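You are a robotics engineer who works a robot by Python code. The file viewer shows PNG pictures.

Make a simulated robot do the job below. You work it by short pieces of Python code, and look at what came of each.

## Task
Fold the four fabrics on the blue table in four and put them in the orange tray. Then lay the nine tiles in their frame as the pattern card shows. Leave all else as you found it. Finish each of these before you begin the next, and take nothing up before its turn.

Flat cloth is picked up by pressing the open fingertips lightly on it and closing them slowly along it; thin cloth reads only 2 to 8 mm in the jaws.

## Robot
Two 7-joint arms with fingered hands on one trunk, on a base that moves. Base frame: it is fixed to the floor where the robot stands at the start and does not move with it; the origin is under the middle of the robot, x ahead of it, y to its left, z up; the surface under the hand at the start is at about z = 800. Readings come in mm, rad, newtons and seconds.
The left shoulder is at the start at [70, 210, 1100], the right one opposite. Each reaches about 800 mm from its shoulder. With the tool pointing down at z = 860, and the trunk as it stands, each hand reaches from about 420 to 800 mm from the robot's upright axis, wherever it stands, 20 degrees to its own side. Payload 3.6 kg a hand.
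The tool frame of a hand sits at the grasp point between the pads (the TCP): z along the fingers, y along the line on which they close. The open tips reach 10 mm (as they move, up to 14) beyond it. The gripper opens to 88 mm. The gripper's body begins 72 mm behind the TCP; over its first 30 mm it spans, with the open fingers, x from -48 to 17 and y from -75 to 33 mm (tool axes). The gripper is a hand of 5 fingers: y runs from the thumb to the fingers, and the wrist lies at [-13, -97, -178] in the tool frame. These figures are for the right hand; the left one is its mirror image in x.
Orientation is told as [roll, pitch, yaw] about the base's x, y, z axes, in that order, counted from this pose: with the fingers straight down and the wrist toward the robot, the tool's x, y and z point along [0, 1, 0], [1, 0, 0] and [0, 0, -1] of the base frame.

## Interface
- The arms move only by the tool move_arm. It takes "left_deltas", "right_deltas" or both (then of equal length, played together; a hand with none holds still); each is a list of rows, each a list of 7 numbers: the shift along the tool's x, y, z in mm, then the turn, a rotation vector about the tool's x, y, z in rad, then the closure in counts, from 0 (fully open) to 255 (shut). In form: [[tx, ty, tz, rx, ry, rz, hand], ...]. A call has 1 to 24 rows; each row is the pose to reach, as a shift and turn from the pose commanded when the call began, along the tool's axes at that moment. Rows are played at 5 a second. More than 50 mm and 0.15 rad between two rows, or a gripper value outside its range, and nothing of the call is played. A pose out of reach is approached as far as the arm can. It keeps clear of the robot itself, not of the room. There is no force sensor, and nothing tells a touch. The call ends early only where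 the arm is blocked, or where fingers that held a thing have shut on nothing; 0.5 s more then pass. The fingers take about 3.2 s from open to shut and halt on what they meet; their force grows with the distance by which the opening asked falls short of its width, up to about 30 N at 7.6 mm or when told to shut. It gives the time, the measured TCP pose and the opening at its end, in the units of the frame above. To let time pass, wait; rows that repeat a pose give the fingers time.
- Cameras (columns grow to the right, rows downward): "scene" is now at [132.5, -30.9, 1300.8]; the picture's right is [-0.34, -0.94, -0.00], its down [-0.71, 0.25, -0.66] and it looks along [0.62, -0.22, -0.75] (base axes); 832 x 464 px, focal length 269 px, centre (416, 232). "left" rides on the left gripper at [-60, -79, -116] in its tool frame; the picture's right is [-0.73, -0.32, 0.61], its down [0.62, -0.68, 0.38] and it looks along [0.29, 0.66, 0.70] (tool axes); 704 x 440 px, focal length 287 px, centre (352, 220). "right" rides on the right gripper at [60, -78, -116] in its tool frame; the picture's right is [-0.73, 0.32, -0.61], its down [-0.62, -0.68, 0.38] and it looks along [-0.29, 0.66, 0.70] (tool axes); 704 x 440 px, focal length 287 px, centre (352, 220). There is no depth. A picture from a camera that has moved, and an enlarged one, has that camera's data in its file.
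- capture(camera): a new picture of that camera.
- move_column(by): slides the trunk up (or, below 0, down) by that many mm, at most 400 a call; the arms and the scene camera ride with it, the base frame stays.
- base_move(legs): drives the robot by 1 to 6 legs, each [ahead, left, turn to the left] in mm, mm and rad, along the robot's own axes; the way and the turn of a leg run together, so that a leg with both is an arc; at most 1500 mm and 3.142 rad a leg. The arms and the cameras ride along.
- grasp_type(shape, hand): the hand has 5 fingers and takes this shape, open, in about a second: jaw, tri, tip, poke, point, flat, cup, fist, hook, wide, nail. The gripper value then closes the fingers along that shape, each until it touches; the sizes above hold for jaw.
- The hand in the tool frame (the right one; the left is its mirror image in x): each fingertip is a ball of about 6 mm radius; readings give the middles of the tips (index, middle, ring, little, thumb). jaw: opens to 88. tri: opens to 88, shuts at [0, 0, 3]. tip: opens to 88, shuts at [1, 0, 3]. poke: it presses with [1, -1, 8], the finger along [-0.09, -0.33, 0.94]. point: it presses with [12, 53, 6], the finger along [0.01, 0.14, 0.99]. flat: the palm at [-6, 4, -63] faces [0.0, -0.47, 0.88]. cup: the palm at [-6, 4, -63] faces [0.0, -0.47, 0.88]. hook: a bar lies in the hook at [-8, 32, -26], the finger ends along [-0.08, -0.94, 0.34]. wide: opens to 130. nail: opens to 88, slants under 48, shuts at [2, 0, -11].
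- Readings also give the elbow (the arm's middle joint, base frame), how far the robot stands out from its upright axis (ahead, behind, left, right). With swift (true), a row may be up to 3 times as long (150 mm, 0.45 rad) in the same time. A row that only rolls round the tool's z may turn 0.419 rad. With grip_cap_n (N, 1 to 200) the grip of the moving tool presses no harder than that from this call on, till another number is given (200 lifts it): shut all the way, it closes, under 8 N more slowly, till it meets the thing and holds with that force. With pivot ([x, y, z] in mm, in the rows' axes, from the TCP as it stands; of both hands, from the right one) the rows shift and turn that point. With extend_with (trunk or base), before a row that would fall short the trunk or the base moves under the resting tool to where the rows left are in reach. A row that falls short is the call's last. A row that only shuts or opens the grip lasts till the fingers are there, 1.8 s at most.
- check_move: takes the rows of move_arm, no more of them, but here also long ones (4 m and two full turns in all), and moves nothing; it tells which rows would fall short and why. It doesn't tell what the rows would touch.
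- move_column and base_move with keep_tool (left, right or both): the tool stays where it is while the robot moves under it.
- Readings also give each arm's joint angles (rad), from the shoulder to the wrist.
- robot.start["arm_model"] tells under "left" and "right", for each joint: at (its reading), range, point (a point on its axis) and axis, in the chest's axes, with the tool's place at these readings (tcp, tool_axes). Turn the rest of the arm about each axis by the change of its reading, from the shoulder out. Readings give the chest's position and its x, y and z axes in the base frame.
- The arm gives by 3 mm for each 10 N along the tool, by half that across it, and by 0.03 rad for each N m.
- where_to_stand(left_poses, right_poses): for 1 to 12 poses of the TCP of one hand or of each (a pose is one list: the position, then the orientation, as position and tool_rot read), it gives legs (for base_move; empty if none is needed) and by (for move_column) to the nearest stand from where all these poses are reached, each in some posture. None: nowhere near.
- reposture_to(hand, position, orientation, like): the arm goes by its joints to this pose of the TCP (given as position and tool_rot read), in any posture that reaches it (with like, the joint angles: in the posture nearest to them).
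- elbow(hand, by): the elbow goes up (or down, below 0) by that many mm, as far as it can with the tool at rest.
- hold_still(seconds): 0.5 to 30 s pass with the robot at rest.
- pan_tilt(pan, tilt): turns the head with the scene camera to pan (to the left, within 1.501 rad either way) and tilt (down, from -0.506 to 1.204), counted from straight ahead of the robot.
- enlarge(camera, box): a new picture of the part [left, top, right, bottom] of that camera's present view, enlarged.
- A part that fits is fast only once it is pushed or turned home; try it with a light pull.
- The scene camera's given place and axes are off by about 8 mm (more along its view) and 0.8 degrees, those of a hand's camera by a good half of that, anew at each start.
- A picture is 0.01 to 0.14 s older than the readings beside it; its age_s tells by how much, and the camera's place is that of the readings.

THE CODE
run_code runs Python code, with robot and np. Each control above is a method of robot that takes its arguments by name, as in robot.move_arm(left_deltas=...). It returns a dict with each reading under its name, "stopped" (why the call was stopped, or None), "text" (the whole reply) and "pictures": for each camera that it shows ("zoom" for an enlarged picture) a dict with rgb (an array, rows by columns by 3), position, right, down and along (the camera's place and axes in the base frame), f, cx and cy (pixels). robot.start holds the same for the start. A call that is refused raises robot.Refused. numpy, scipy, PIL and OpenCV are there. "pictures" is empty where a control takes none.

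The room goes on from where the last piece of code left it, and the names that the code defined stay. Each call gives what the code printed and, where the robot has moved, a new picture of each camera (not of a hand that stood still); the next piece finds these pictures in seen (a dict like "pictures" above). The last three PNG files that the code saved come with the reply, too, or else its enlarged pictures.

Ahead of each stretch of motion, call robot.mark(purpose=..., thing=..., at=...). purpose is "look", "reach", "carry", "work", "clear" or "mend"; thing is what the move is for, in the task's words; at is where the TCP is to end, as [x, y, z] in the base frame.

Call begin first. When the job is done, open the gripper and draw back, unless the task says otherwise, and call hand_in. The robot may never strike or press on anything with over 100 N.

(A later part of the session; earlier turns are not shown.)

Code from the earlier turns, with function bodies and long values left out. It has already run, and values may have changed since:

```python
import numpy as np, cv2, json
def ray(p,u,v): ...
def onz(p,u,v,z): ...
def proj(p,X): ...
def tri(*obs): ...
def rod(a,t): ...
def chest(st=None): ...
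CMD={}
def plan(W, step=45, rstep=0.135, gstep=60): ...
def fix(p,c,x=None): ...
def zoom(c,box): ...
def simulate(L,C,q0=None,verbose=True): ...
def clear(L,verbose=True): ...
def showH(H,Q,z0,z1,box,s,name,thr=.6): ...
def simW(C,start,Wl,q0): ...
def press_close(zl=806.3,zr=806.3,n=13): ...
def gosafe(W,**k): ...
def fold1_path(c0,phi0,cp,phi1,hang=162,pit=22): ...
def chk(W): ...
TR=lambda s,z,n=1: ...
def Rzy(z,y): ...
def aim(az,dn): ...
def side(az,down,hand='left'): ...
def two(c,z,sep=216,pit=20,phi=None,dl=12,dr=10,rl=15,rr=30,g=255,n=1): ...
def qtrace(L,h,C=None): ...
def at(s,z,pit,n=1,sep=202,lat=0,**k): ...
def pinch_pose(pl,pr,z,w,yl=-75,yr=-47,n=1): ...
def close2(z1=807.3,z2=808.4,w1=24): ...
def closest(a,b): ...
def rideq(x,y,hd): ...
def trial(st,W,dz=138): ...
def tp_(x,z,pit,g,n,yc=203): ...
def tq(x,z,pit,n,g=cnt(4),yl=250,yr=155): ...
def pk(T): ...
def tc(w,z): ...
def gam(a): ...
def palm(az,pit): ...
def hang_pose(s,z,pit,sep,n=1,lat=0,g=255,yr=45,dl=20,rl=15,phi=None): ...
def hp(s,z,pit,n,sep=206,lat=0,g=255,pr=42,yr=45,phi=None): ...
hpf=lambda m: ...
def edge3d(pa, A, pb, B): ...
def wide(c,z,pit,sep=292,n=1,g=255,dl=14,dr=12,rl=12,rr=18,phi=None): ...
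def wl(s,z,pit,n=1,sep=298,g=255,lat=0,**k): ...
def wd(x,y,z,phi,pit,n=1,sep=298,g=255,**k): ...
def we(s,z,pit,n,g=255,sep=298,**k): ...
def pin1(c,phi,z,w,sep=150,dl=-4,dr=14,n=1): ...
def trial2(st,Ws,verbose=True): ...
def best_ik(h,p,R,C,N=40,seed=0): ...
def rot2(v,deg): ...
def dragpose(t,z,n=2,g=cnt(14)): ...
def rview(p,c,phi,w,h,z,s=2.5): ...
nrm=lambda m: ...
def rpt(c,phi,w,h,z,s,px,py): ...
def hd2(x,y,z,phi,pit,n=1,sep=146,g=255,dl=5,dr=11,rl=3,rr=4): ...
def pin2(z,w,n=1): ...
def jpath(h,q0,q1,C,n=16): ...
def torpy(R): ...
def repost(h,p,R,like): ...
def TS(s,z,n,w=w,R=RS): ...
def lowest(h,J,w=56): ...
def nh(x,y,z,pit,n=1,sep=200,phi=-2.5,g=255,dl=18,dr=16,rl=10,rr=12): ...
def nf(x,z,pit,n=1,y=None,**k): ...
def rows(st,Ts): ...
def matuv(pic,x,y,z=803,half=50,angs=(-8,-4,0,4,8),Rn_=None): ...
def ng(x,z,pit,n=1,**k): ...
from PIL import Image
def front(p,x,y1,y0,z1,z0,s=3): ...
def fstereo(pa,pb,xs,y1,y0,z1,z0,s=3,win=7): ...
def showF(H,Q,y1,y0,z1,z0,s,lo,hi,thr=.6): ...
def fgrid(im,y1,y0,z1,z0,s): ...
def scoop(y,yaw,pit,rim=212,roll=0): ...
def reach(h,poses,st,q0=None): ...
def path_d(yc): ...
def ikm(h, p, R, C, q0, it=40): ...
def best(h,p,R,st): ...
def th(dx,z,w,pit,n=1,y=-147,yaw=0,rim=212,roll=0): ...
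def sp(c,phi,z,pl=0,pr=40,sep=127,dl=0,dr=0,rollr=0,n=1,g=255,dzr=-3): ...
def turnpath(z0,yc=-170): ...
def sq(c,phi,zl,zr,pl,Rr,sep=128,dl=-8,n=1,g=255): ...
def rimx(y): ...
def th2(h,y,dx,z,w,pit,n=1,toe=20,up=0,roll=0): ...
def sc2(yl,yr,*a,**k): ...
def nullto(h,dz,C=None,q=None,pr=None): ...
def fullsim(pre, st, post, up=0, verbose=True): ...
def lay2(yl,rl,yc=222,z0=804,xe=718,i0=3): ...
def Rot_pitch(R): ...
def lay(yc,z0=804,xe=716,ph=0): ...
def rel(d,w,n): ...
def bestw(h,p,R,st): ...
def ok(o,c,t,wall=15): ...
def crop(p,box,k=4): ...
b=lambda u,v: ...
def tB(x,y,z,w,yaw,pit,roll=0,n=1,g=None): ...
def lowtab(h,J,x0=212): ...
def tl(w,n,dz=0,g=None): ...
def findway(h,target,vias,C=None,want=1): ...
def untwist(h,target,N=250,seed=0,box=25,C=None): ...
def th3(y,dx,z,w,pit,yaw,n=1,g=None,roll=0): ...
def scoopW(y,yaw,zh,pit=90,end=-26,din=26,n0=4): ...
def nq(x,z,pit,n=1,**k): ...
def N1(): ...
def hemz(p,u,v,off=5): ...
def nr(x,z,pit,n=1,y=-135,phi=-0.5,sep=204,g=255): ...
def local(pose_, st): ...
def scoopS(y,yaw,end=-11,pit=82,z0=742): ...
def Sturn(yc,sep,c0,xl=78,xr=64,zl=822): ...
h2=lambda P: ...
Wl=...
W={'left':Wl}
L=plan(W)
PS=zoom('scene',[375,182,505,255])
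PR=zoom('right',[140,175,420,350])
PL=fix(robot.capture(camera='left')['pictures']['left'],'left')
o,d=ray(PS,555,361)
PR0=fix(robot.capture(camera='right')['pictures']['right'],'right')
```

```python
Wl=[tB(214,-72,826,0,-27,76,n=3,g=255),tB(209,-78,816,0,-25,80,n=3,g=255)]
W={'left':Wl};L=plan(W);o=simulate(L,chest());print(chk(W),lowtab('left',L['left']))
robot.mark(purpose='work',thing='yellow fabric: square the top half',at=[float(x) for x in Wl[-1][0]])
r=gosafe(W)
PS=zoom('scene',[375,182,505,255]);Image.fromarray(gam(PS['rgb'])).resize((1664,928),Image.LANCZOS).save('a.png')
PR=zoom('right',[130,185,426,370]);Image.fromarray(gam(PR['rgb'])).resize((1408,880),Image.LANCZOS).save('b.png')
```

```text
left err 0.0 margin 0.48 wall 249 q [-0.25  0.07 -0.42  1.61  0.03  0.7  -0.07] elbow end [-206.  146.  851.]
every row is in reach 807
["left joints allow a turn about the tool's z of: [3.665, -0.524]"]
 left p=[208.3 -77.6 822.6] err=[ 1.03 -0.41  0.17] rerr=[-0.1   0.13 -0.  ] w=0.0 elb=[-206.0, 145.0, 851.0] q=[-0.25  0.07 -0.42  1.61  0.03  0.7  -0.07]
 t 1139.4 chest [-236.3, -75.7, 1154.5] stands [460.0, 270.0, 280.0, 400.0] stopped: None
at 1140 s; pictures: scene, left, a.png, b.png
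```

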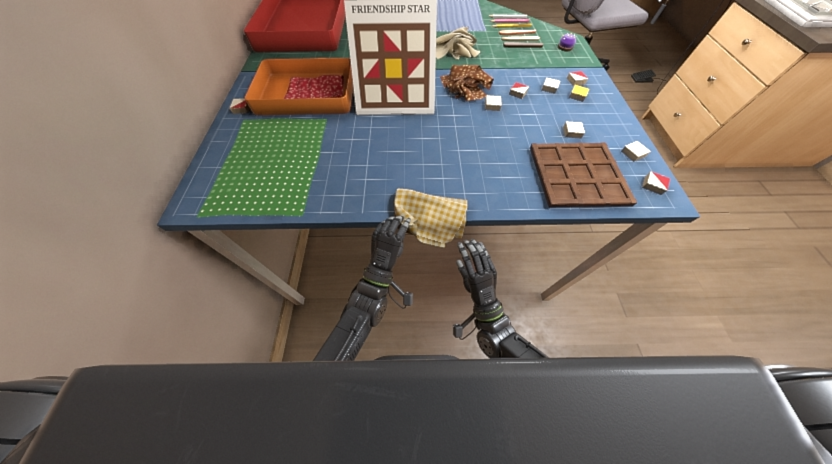

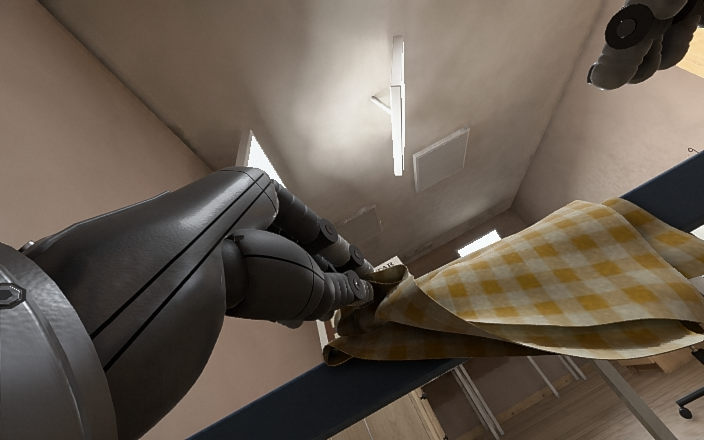

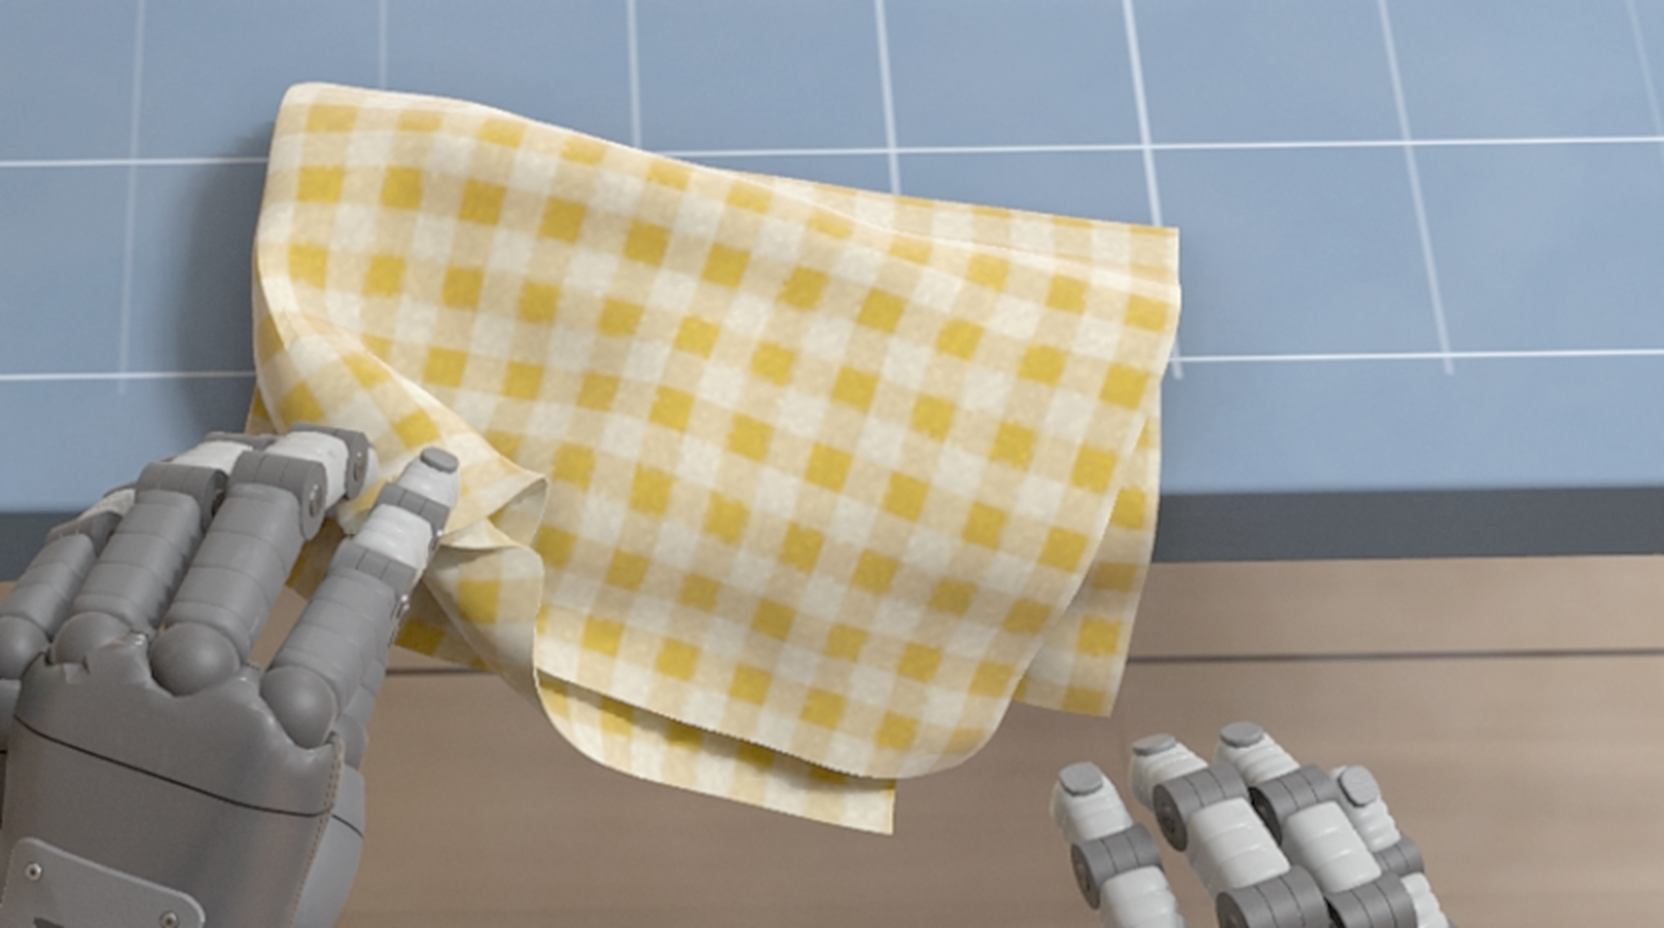

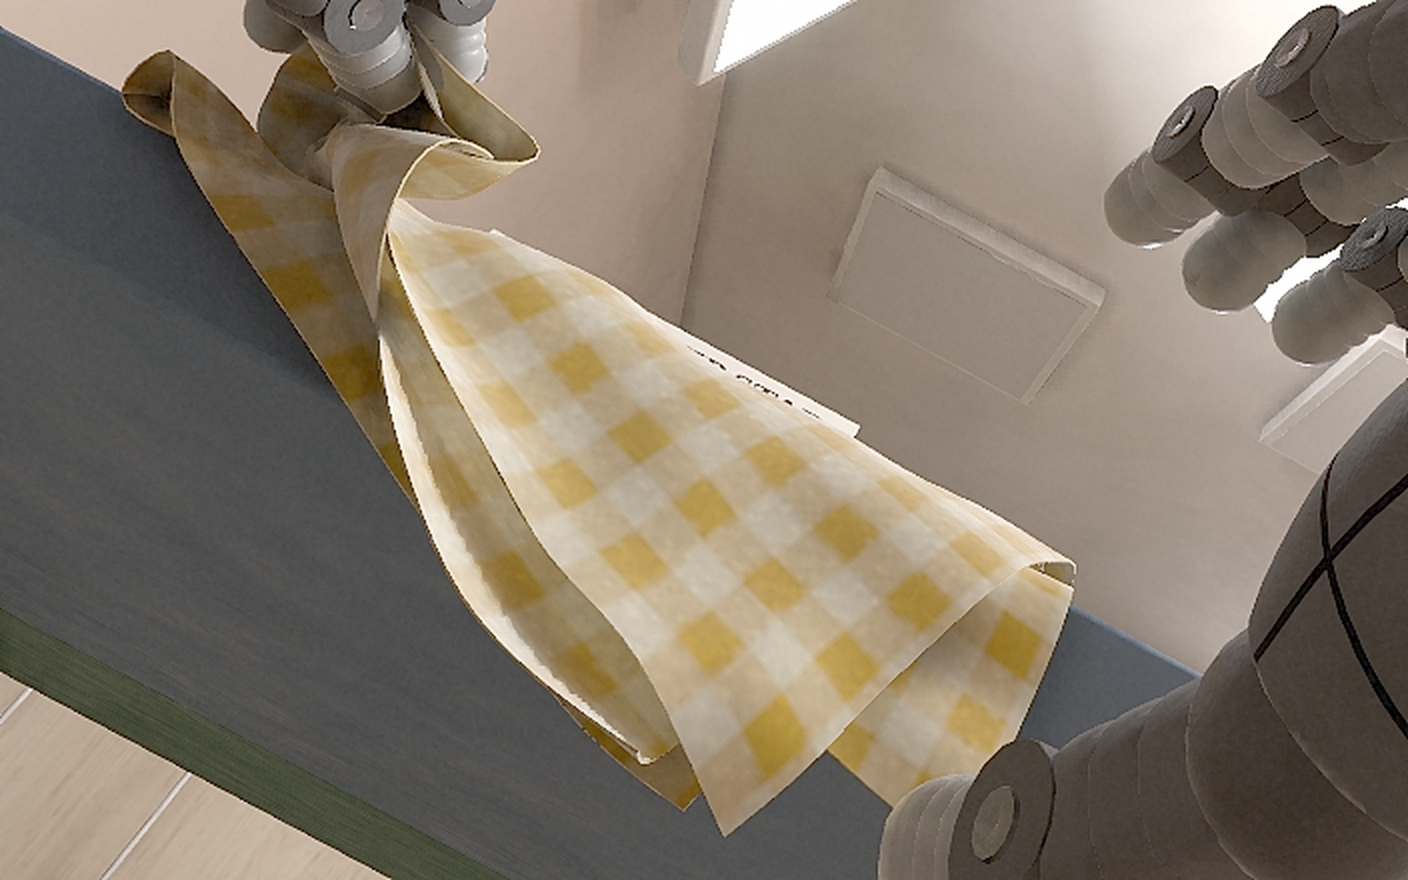

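```python
yr=-168;yw=3
Wr=[th3(yr,-58,724,86,90,yw,3),th3(yr,8,724,86,90,yw,4),th3(yr,7,742,78,90,yw,2),th3(yr,2,756,68,89,yw,2),th3(yr,-7,765,60,88,yw,2),th3(yr,-17,777,50,86,yw,2),th3(yr,-26,790,38,83,yw,2),th3(yr,-28,797,28,81,yw,2),th3(yr,-28,801,16,78,yw,3),th3(yr,-28,804,0,76,yw,4,255)]
a=tB(214,-62,819,0,-34,78,n=3,g=255)
Wl=[a]+[(a[0],a[1],255,1)]*(len(Wr)-1)
W={'left':Wl,'right':Wr};L=plan(W);o=simulate(L,chest());c=clear(L);t=chk(W);print(t)
if ok(o,c,t):
    robot.mark(purpose='reach',thing='yellow fabric',at=[float(x) for x in Wr[-1][0]])
    r=gosafe(W)
    PS=zoom('scene',[375,182,505,255]);Image.fromarray(gam(PS['rgb'])).resize((1248,696),Image.LANCZOS).save('a.png')
    PR=zoom('right',[100,160,420,400]);Image.fromarray(gam(PR['rgb'])).resize((1100,800),Image.LANCZOS).save('b.png')
```

```text
left err 0.0 margin 0.53 wall 243 q [-0.19  0.25 -0.47  1.65  0.05  0.64  0.09] elbow end [-184.  197.  854.]
right err 0.0 margin 0.13 wall 624 q [-0.32  0.17 -0.52  1.69  0.58  0.77 -0.63] elbow end [-254. -321.  858.]
{'left': {'card': 384, 'tray': 412, 'wall': 385}, 'right': {'card': 383, 'tray': 469, 'wall': 591}, 'hands': 40}
every row is in reach
["left joints allow a turn about the tool's z of: [1.745, -0.873]", "right joints allow a turn about the tool's z of: [1.222, -4.538]"]
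["left joints allow a turn about the tool's z of: [1.745, -0.873]", "right joints allow a turn about the tool's z of: [0.873, -2.967]"]
 left p=[213.1 -61.4 825.4] err=[ 0.5  -0.34 -0.09] rerr=[0.19 0.08 0.02] w=0.0 elb=[-184.0, 197.0, 855.0] q=[-0.19  0.25 -0.47  1.66  0.05  0.64  0.09]
 right p=[ 184.3 -167.4  810.1] err=[ 0.68  0.68 -0.45] rerr=[-0.38 -0.13  0.07] w=6.2 elb=[-253.0, -322.0, 858.0] q=[-0.32  0.17 -0.52  1.68  0.57  0.79 -0.63]
 t 1147.0 chest [-236.1, -75.1, 1154.8] stands [470.0, 270.0, 340.0, 310.0] stopped: None
at 1148 s; pictures: scene, right, left, a.png, b.png
```

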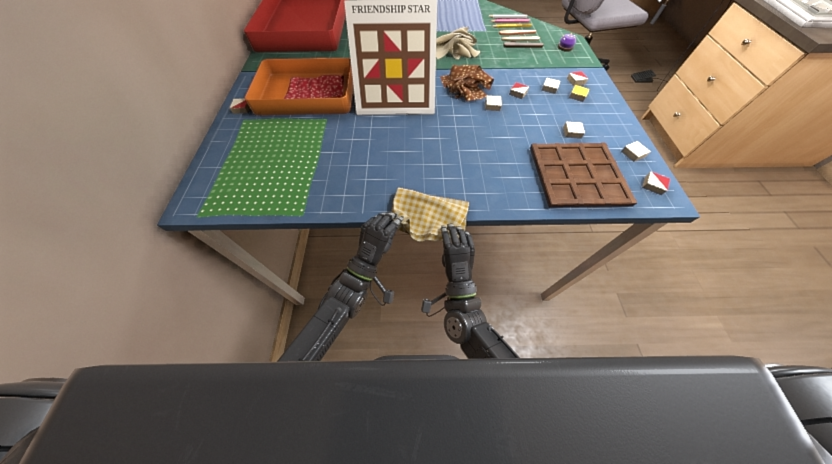

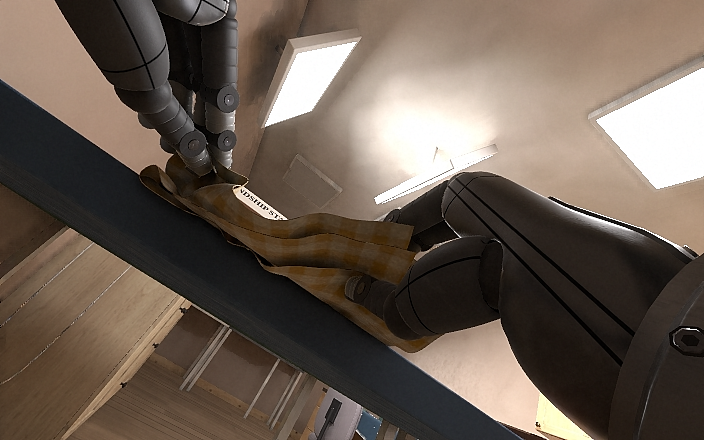

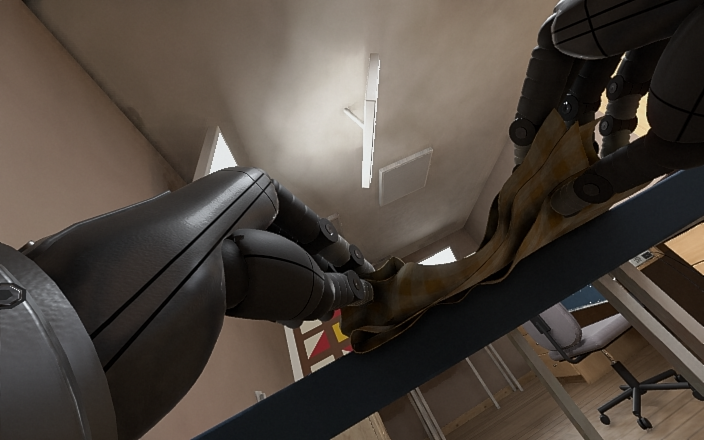

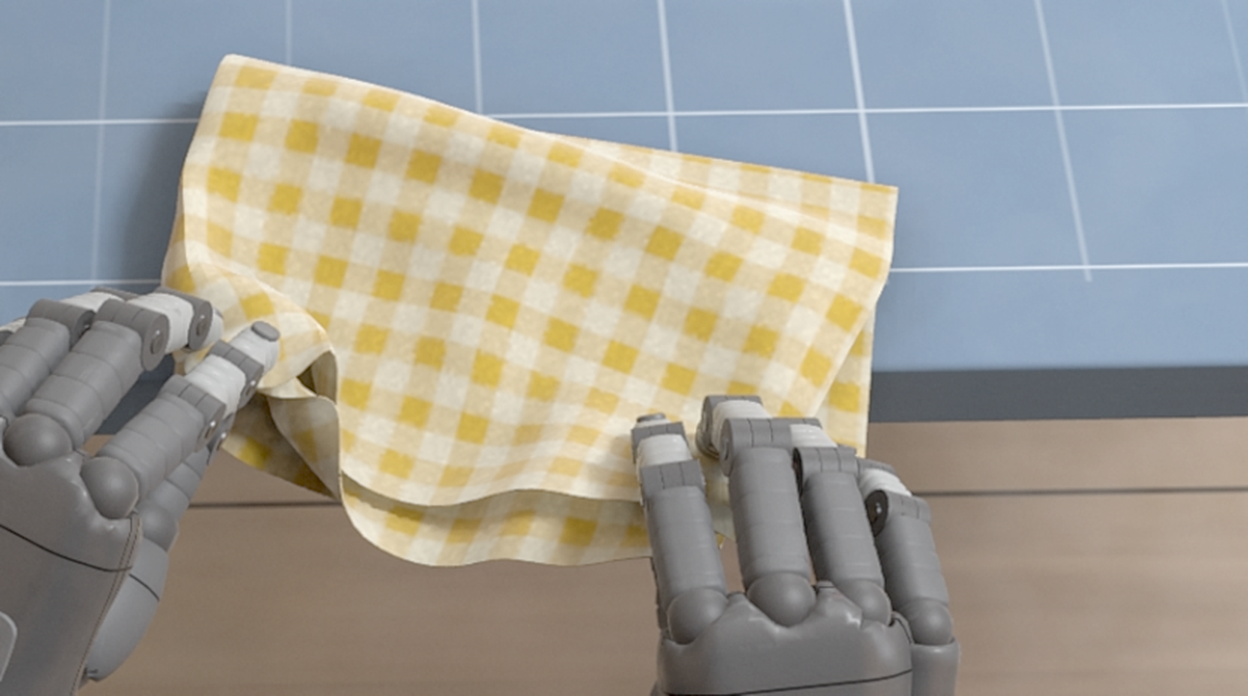

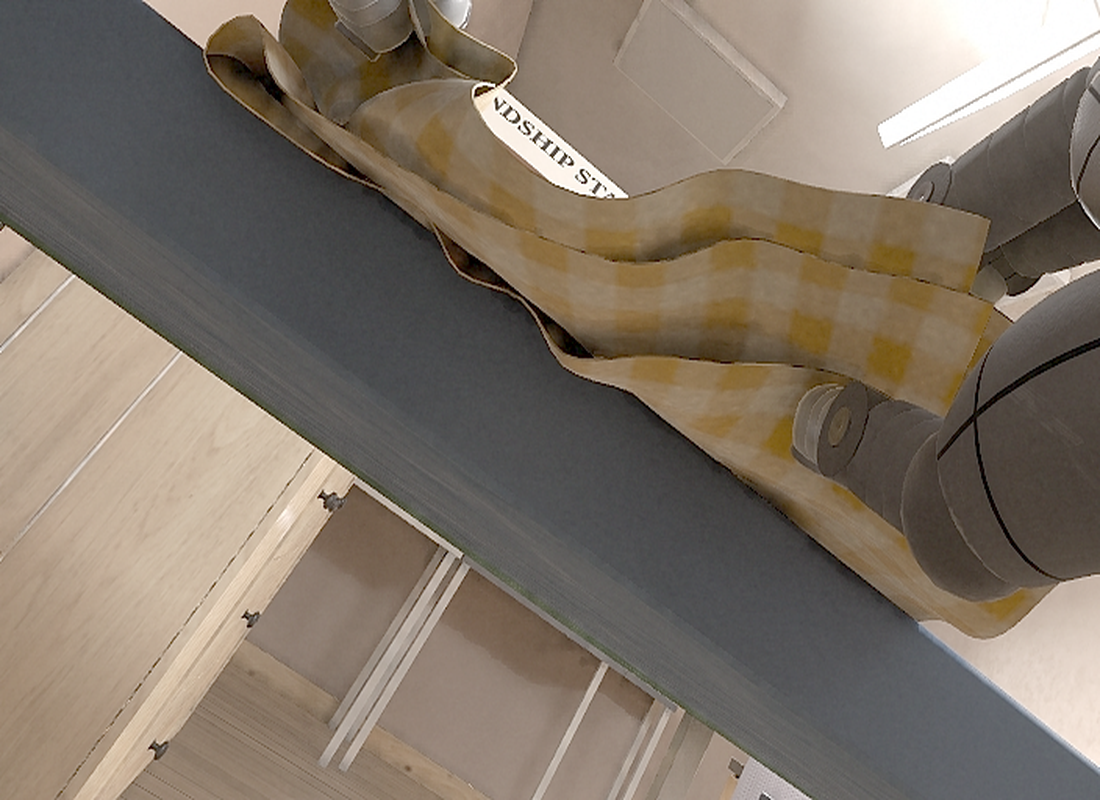

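```python
p,R=CMD['right'];pl_,Rl=CMD['left']
W={'right':[(p+[-16,-20,-2],rod([0,0,1],np.radians(8))@R,255,5)],'left':[(pl_+[-16,0,-4],rod([0,0,1],np.radians(6))@Rl,255,5)]}
L=plan(W);o=simulate(L,chest());c=clear(L);t=chk(W);print(t,lowtab('left',L['left']))
robot.mark(purpose='work',thing='yellow fabric: draw the hems over the rim',at=[float(x) for x in W['right'][0][0]])
r=gosafe(W)
PS=zoom('scene',[375,182,505,255]);Image.fromarray(gam(PS['rgb'])).resize((1248,696),Image.LANCZOS).save('a.png')
PR=zoom('right',[100,140,420,380]);Image.fromarray(gam(PR['rgb'])).resize((1100,800),Image.LANCZOS).save('b.png')
PL=zoom('left',[300,160,620,400]);Image.fromarray(gam(PL['rgb'])).resize((1100,800),Image.LANCZOS).save('c.png')
```

```text
right err 0.0 margin 0.61 wall 636 q [-0.33  0.35 -0.54  1.74  0.58  0.78 -0.49] elbow end [-256. -374.  870.]
left err 0.0 margin 0.56 wall 248 q [-0.28  0.16 -0.42  1.68  0.04  0.65 -0.02] elbow end [-214.  174.  855.]
{'right': {'card': 419, 'tray': 502, 'wall': 601}, 'left': {'card': 387, 'tray': 415, 'wall': 388}, 'hands': 45}
every row is in reach 808
["left joints allow a turn about the tool's z of: [3.665, -0.698]", "right joints allow a turn about the tool's z of: [1.222, -3.142]"]
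 right p=[ 168.1 -187.   808.1] err=[ 0.48  1.08 -0.45] rerr=[ 0.19 -0.04 -0.3 ] w=2.0 elb=[-256.0, -374.0, 869.0] q=[-0.33  0.34 -0.55  1.74  0.57  0.77 -0.49]
 left p=[196.5 -61.3 821.8] err=[-0.1  -0.24  0.31] rerr=[0.19 0.22 0.13] w=0.0 elb=[-215.0, 173.0, 855.0] q=[-0.29  0.16 -0.42  1.69  0.04  0.65 -0.02]
 t 1150.8 chest [-236.3, -75.3, 1154.8] stands [450.0, 270.0, 310.0, 370.0] stopped: None
at 1152 s; pictures: scene, right, left, a.png, b.png, c.png
```

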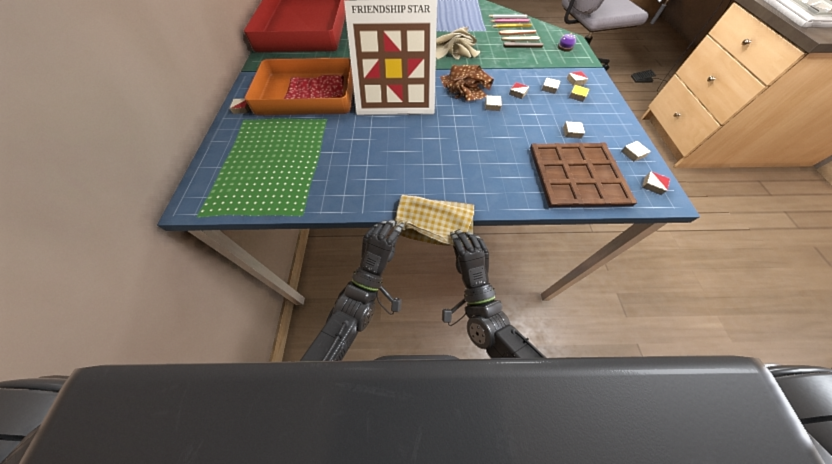

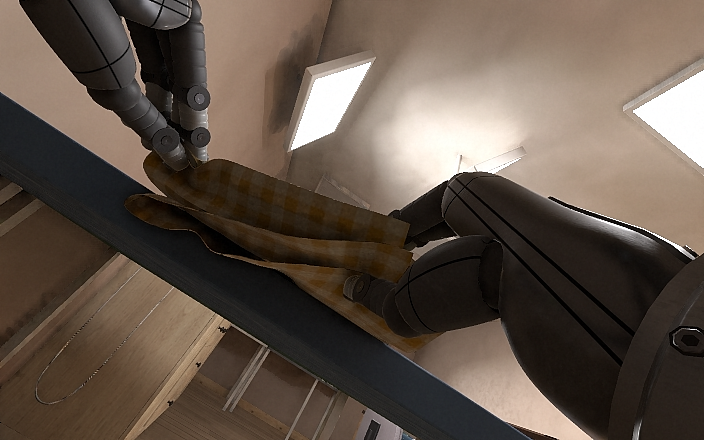

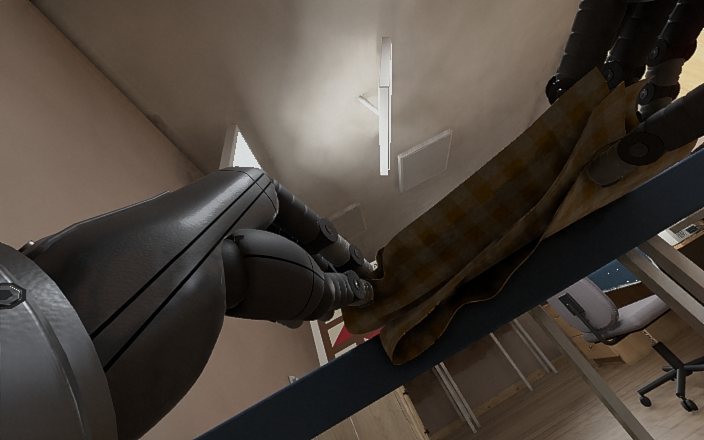

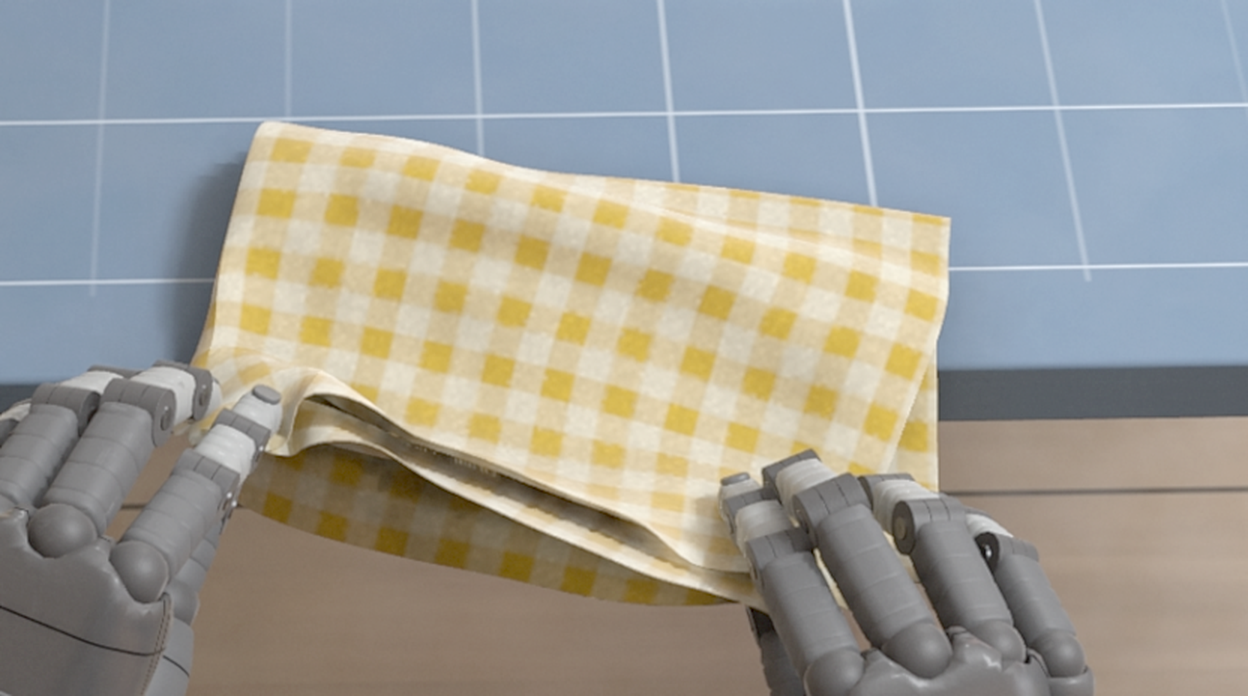

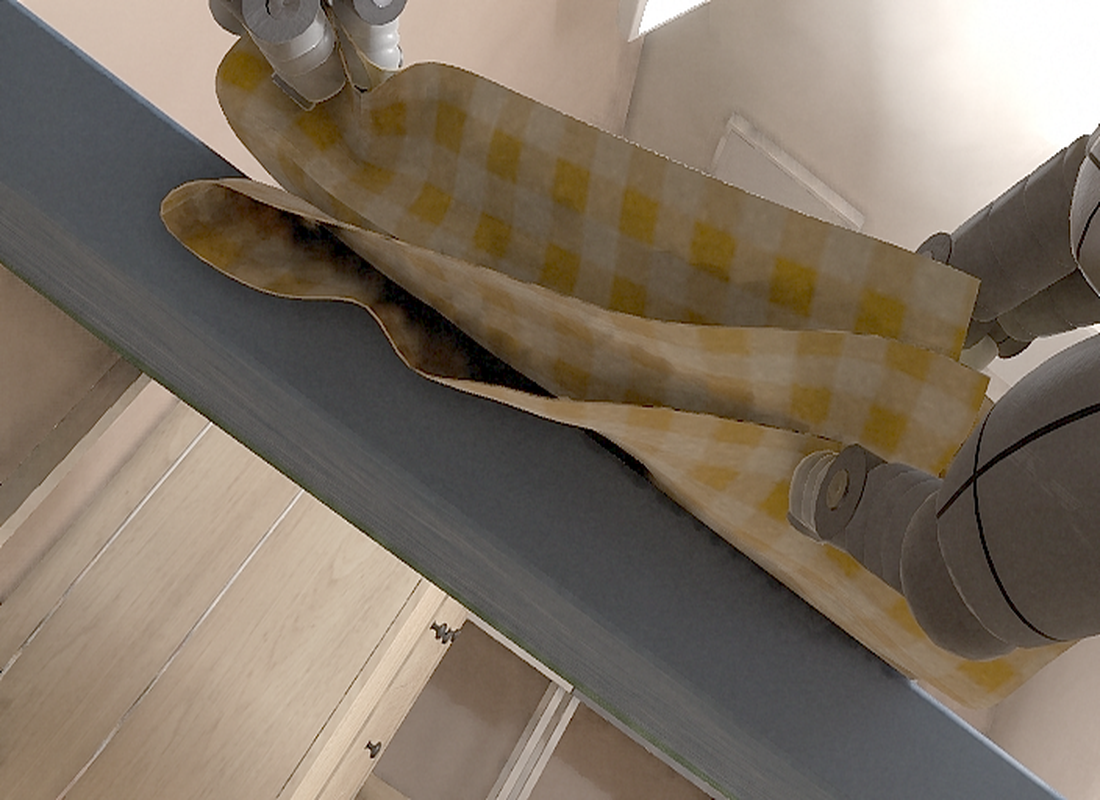

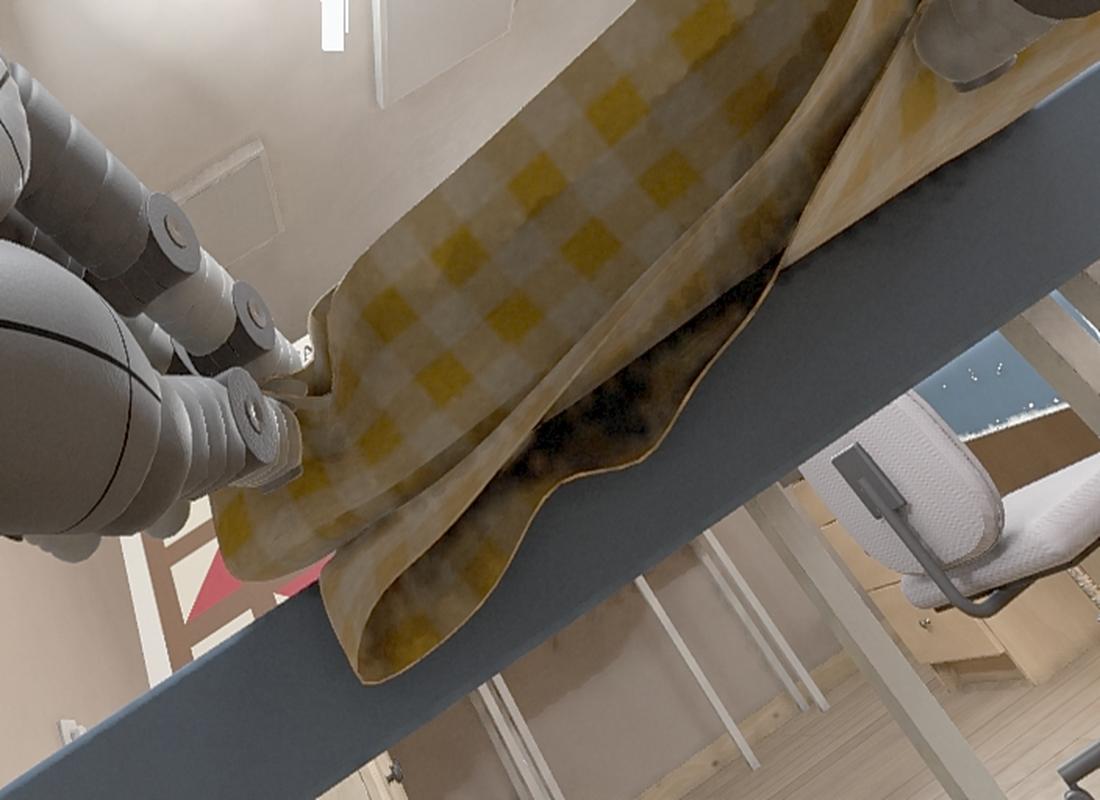

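```python
def sc_(p,u,v,W=1100,H=800): h,w=p['rgb'].shape[:2];return (p,u*w/W,v*h/H)
print(tri(sc_(PR,163,210),sc_(PL,370,684)),tri(sc_(PR,360,300),sc_(PL,555,485)),tri(sc_(PR,420,372),sc_(PL,650,455)))
Wl=[tB(198,-62,813,24,-28,78,n=4),tB(168,-66,808,44,-27,80,n=3),tB(160,-82,770,66,-28,82,n=3),tB(182,-90,742,74,-28,83,n=2)]
W={'left':Wl};L=plan(W);o=simulate(L,chest());c=clear({'left':L['left'],'right':[(*CMD['right'],255)]*len(L['left'])});print(chk(W))
robot.mark(purpose='reach',thing='yellow fabric, all four layers',at=[float(x) for x in Wl[-1][0]])
r=gosafe(W)
PS=zoom('scene',[375,182,505,255]);Image.fromarray(gam(PS['rgb'])).resize((1248,696),Image.LANCZOS).save('a.png')
PR=zoom('right',[100,140,420,380]);Image.fromarray(gam(PR['rgb'])).resize((1100,800),Image.LANCZOS).save('b.png')
PL=zoom('left',[280,120,600,360]);Image.fromarray(gam(PL['rgb'])).resize((1100,800),Image.LANCZOS).save('c.png')
```

```text
(array([196.81, -61.58, 779.35]), [0.6, 0.6]) (array([187.68, -98.83, 786.1 ]), [0.0, 0.0]) (array([ 188.02, -113.98,  782.8 ]), [0.2, 0.2])
left err 0.0 margin 0.47 wall 268 q [-0.22  0.07 -0.46  1.4   0.01  0.92 -0.06] elbow end [-197.  142.  849.]
{'left': {'card': 399, 'tray': 426, 'wall': 403}, 'right': {'card': 430, 'tray': 521, 'wall': 633}, 'hands': 38}
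every row is in reach
["left joints allow a turn about the tool's z of: [3.491, -0.698]"]
 left p=[183.8 -91.7 785.1] err=[-0.2  -0.64  0.05] rerr=[0.09 0.22 0.19] w=73.6 elb=[-198.0, 141.0, 850.0] q=[-0.22  0.07 -0.46  1.41  0.01  0.92 -0.06]
 t 1159.1 chest [-236.3, -75.6, 1154.8] stands [440.0, 270.0, 280.0, 370.0] stopped: None
at 1160 s; pictures: scene, left, a.png, b.png, c.png
```

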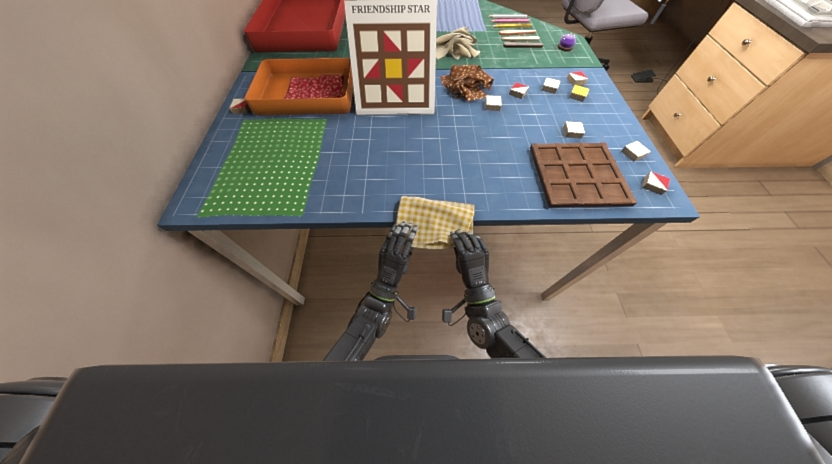

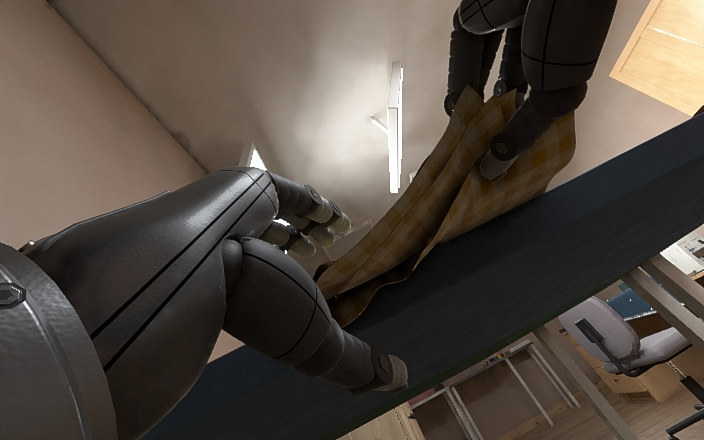

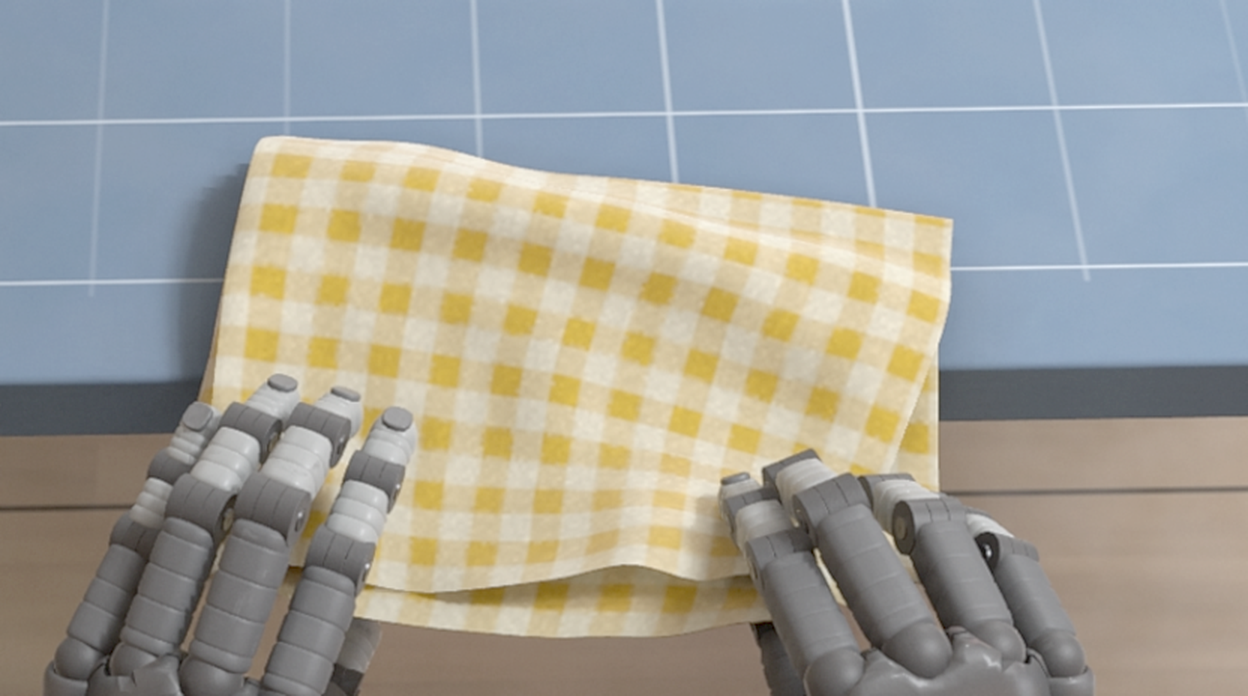

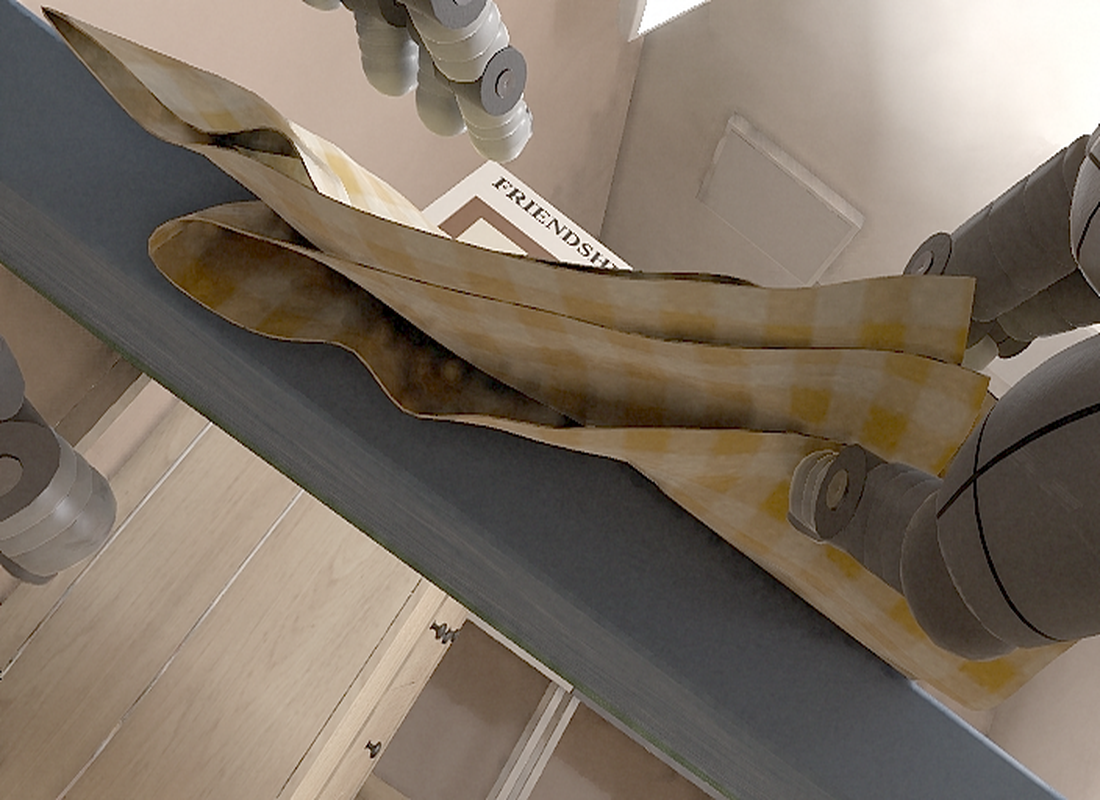

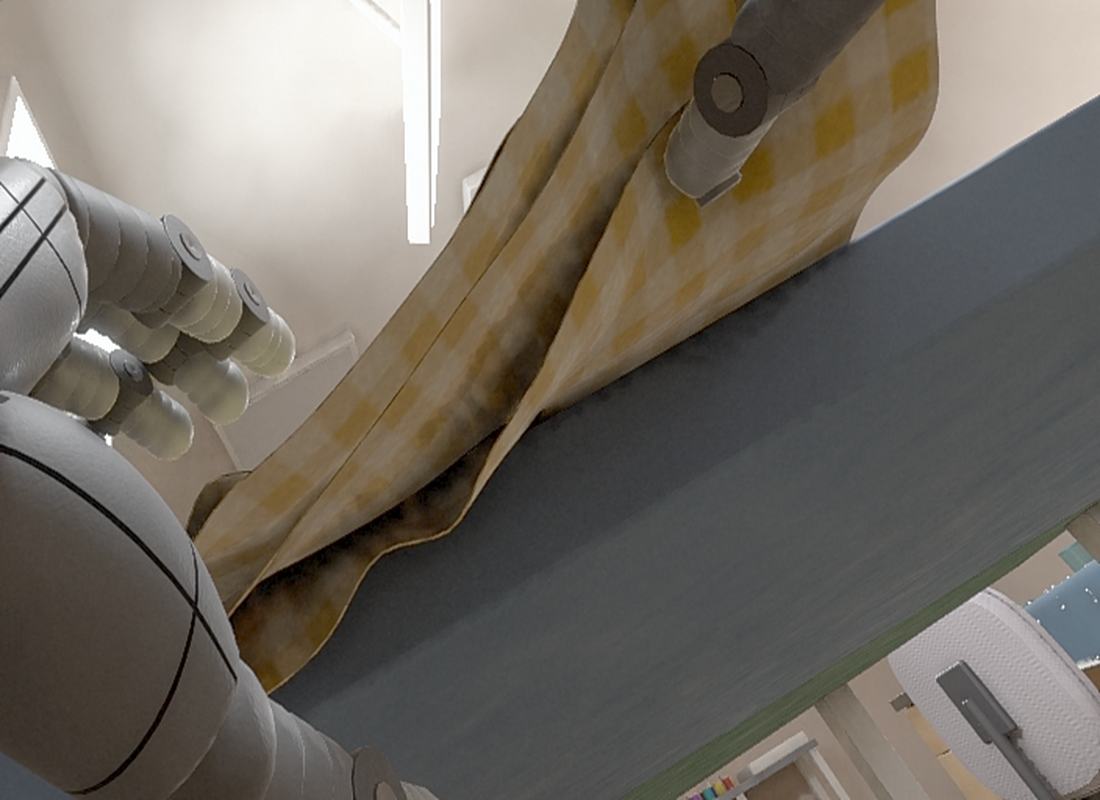

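```python
y=-84;yw=-27
Wl=[th3(y,-6,750,72,82,yw,2),th3(y,-8,763,62,81,yw,2),th3(y,-12,774,52,80,yw,2),th3(y,-18,787,40,79,yw,2),th3(y,-22,797,28,78,yw,2),th3(y,-23,802,16,77,yw,3),th3(y,-23,804,0,76,yw,4,255)]
W={'left':Wl};L=plan(W);o=simulate(L,chest());c=clear({'left':L['left'],'right':[(*CMD['right'],255)]*len(L['left'])});print(chk(W))
robot.mark(purpose='reach',thing='yellow fabric, all four layers',at=[float(x) for x in Wl[-1][0]])
r=gosafe(W)
PS=zoom('scene',[375,182,505,255]);Image.fromarray(gam(PS['rgb'])).resize((1248,696),Image.LANCZOS).save('a.png')
PR=zoom('right',[100,140,420,380]);Image.fromarray(gam(PR['rgb'])).resize((1100,800),Image.LANCZOS).save('b.png')
```

```text
left err 0.0 margin 0.46 wall 288 q [-0.29  0.1  -0.44  1.65  0.02  0.63 -0.06] elbow end [-217.  153.  853.]
{'left': {'card': 380, 'tray': 418, 'wall': 427}, 'right': {'card': 430, 'tray': 521, 'wall': 633}, 'hands': 40}
every row is in reach
["left joints allow a turn about the tool's z of: [3.665, -0.524]"]
 left p=[193.6 -83.5 810.5] err=[ 0.66 -0.16 -0.05] rerr=[0.2  0.19 0.05] w=4.3 elb=[-218.0, 152.0, 854.0] q=[-0.29  0.1  -0.44  1.65  0.02  0.62 -0.07]
 t 1168.0 chest [-236.3, -75.6, 1154.8] stands [450.0, 270.0, 290.0, 370.0] stopped: None
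at 1169 s; pictures: scene, left, a.png, b.png
```

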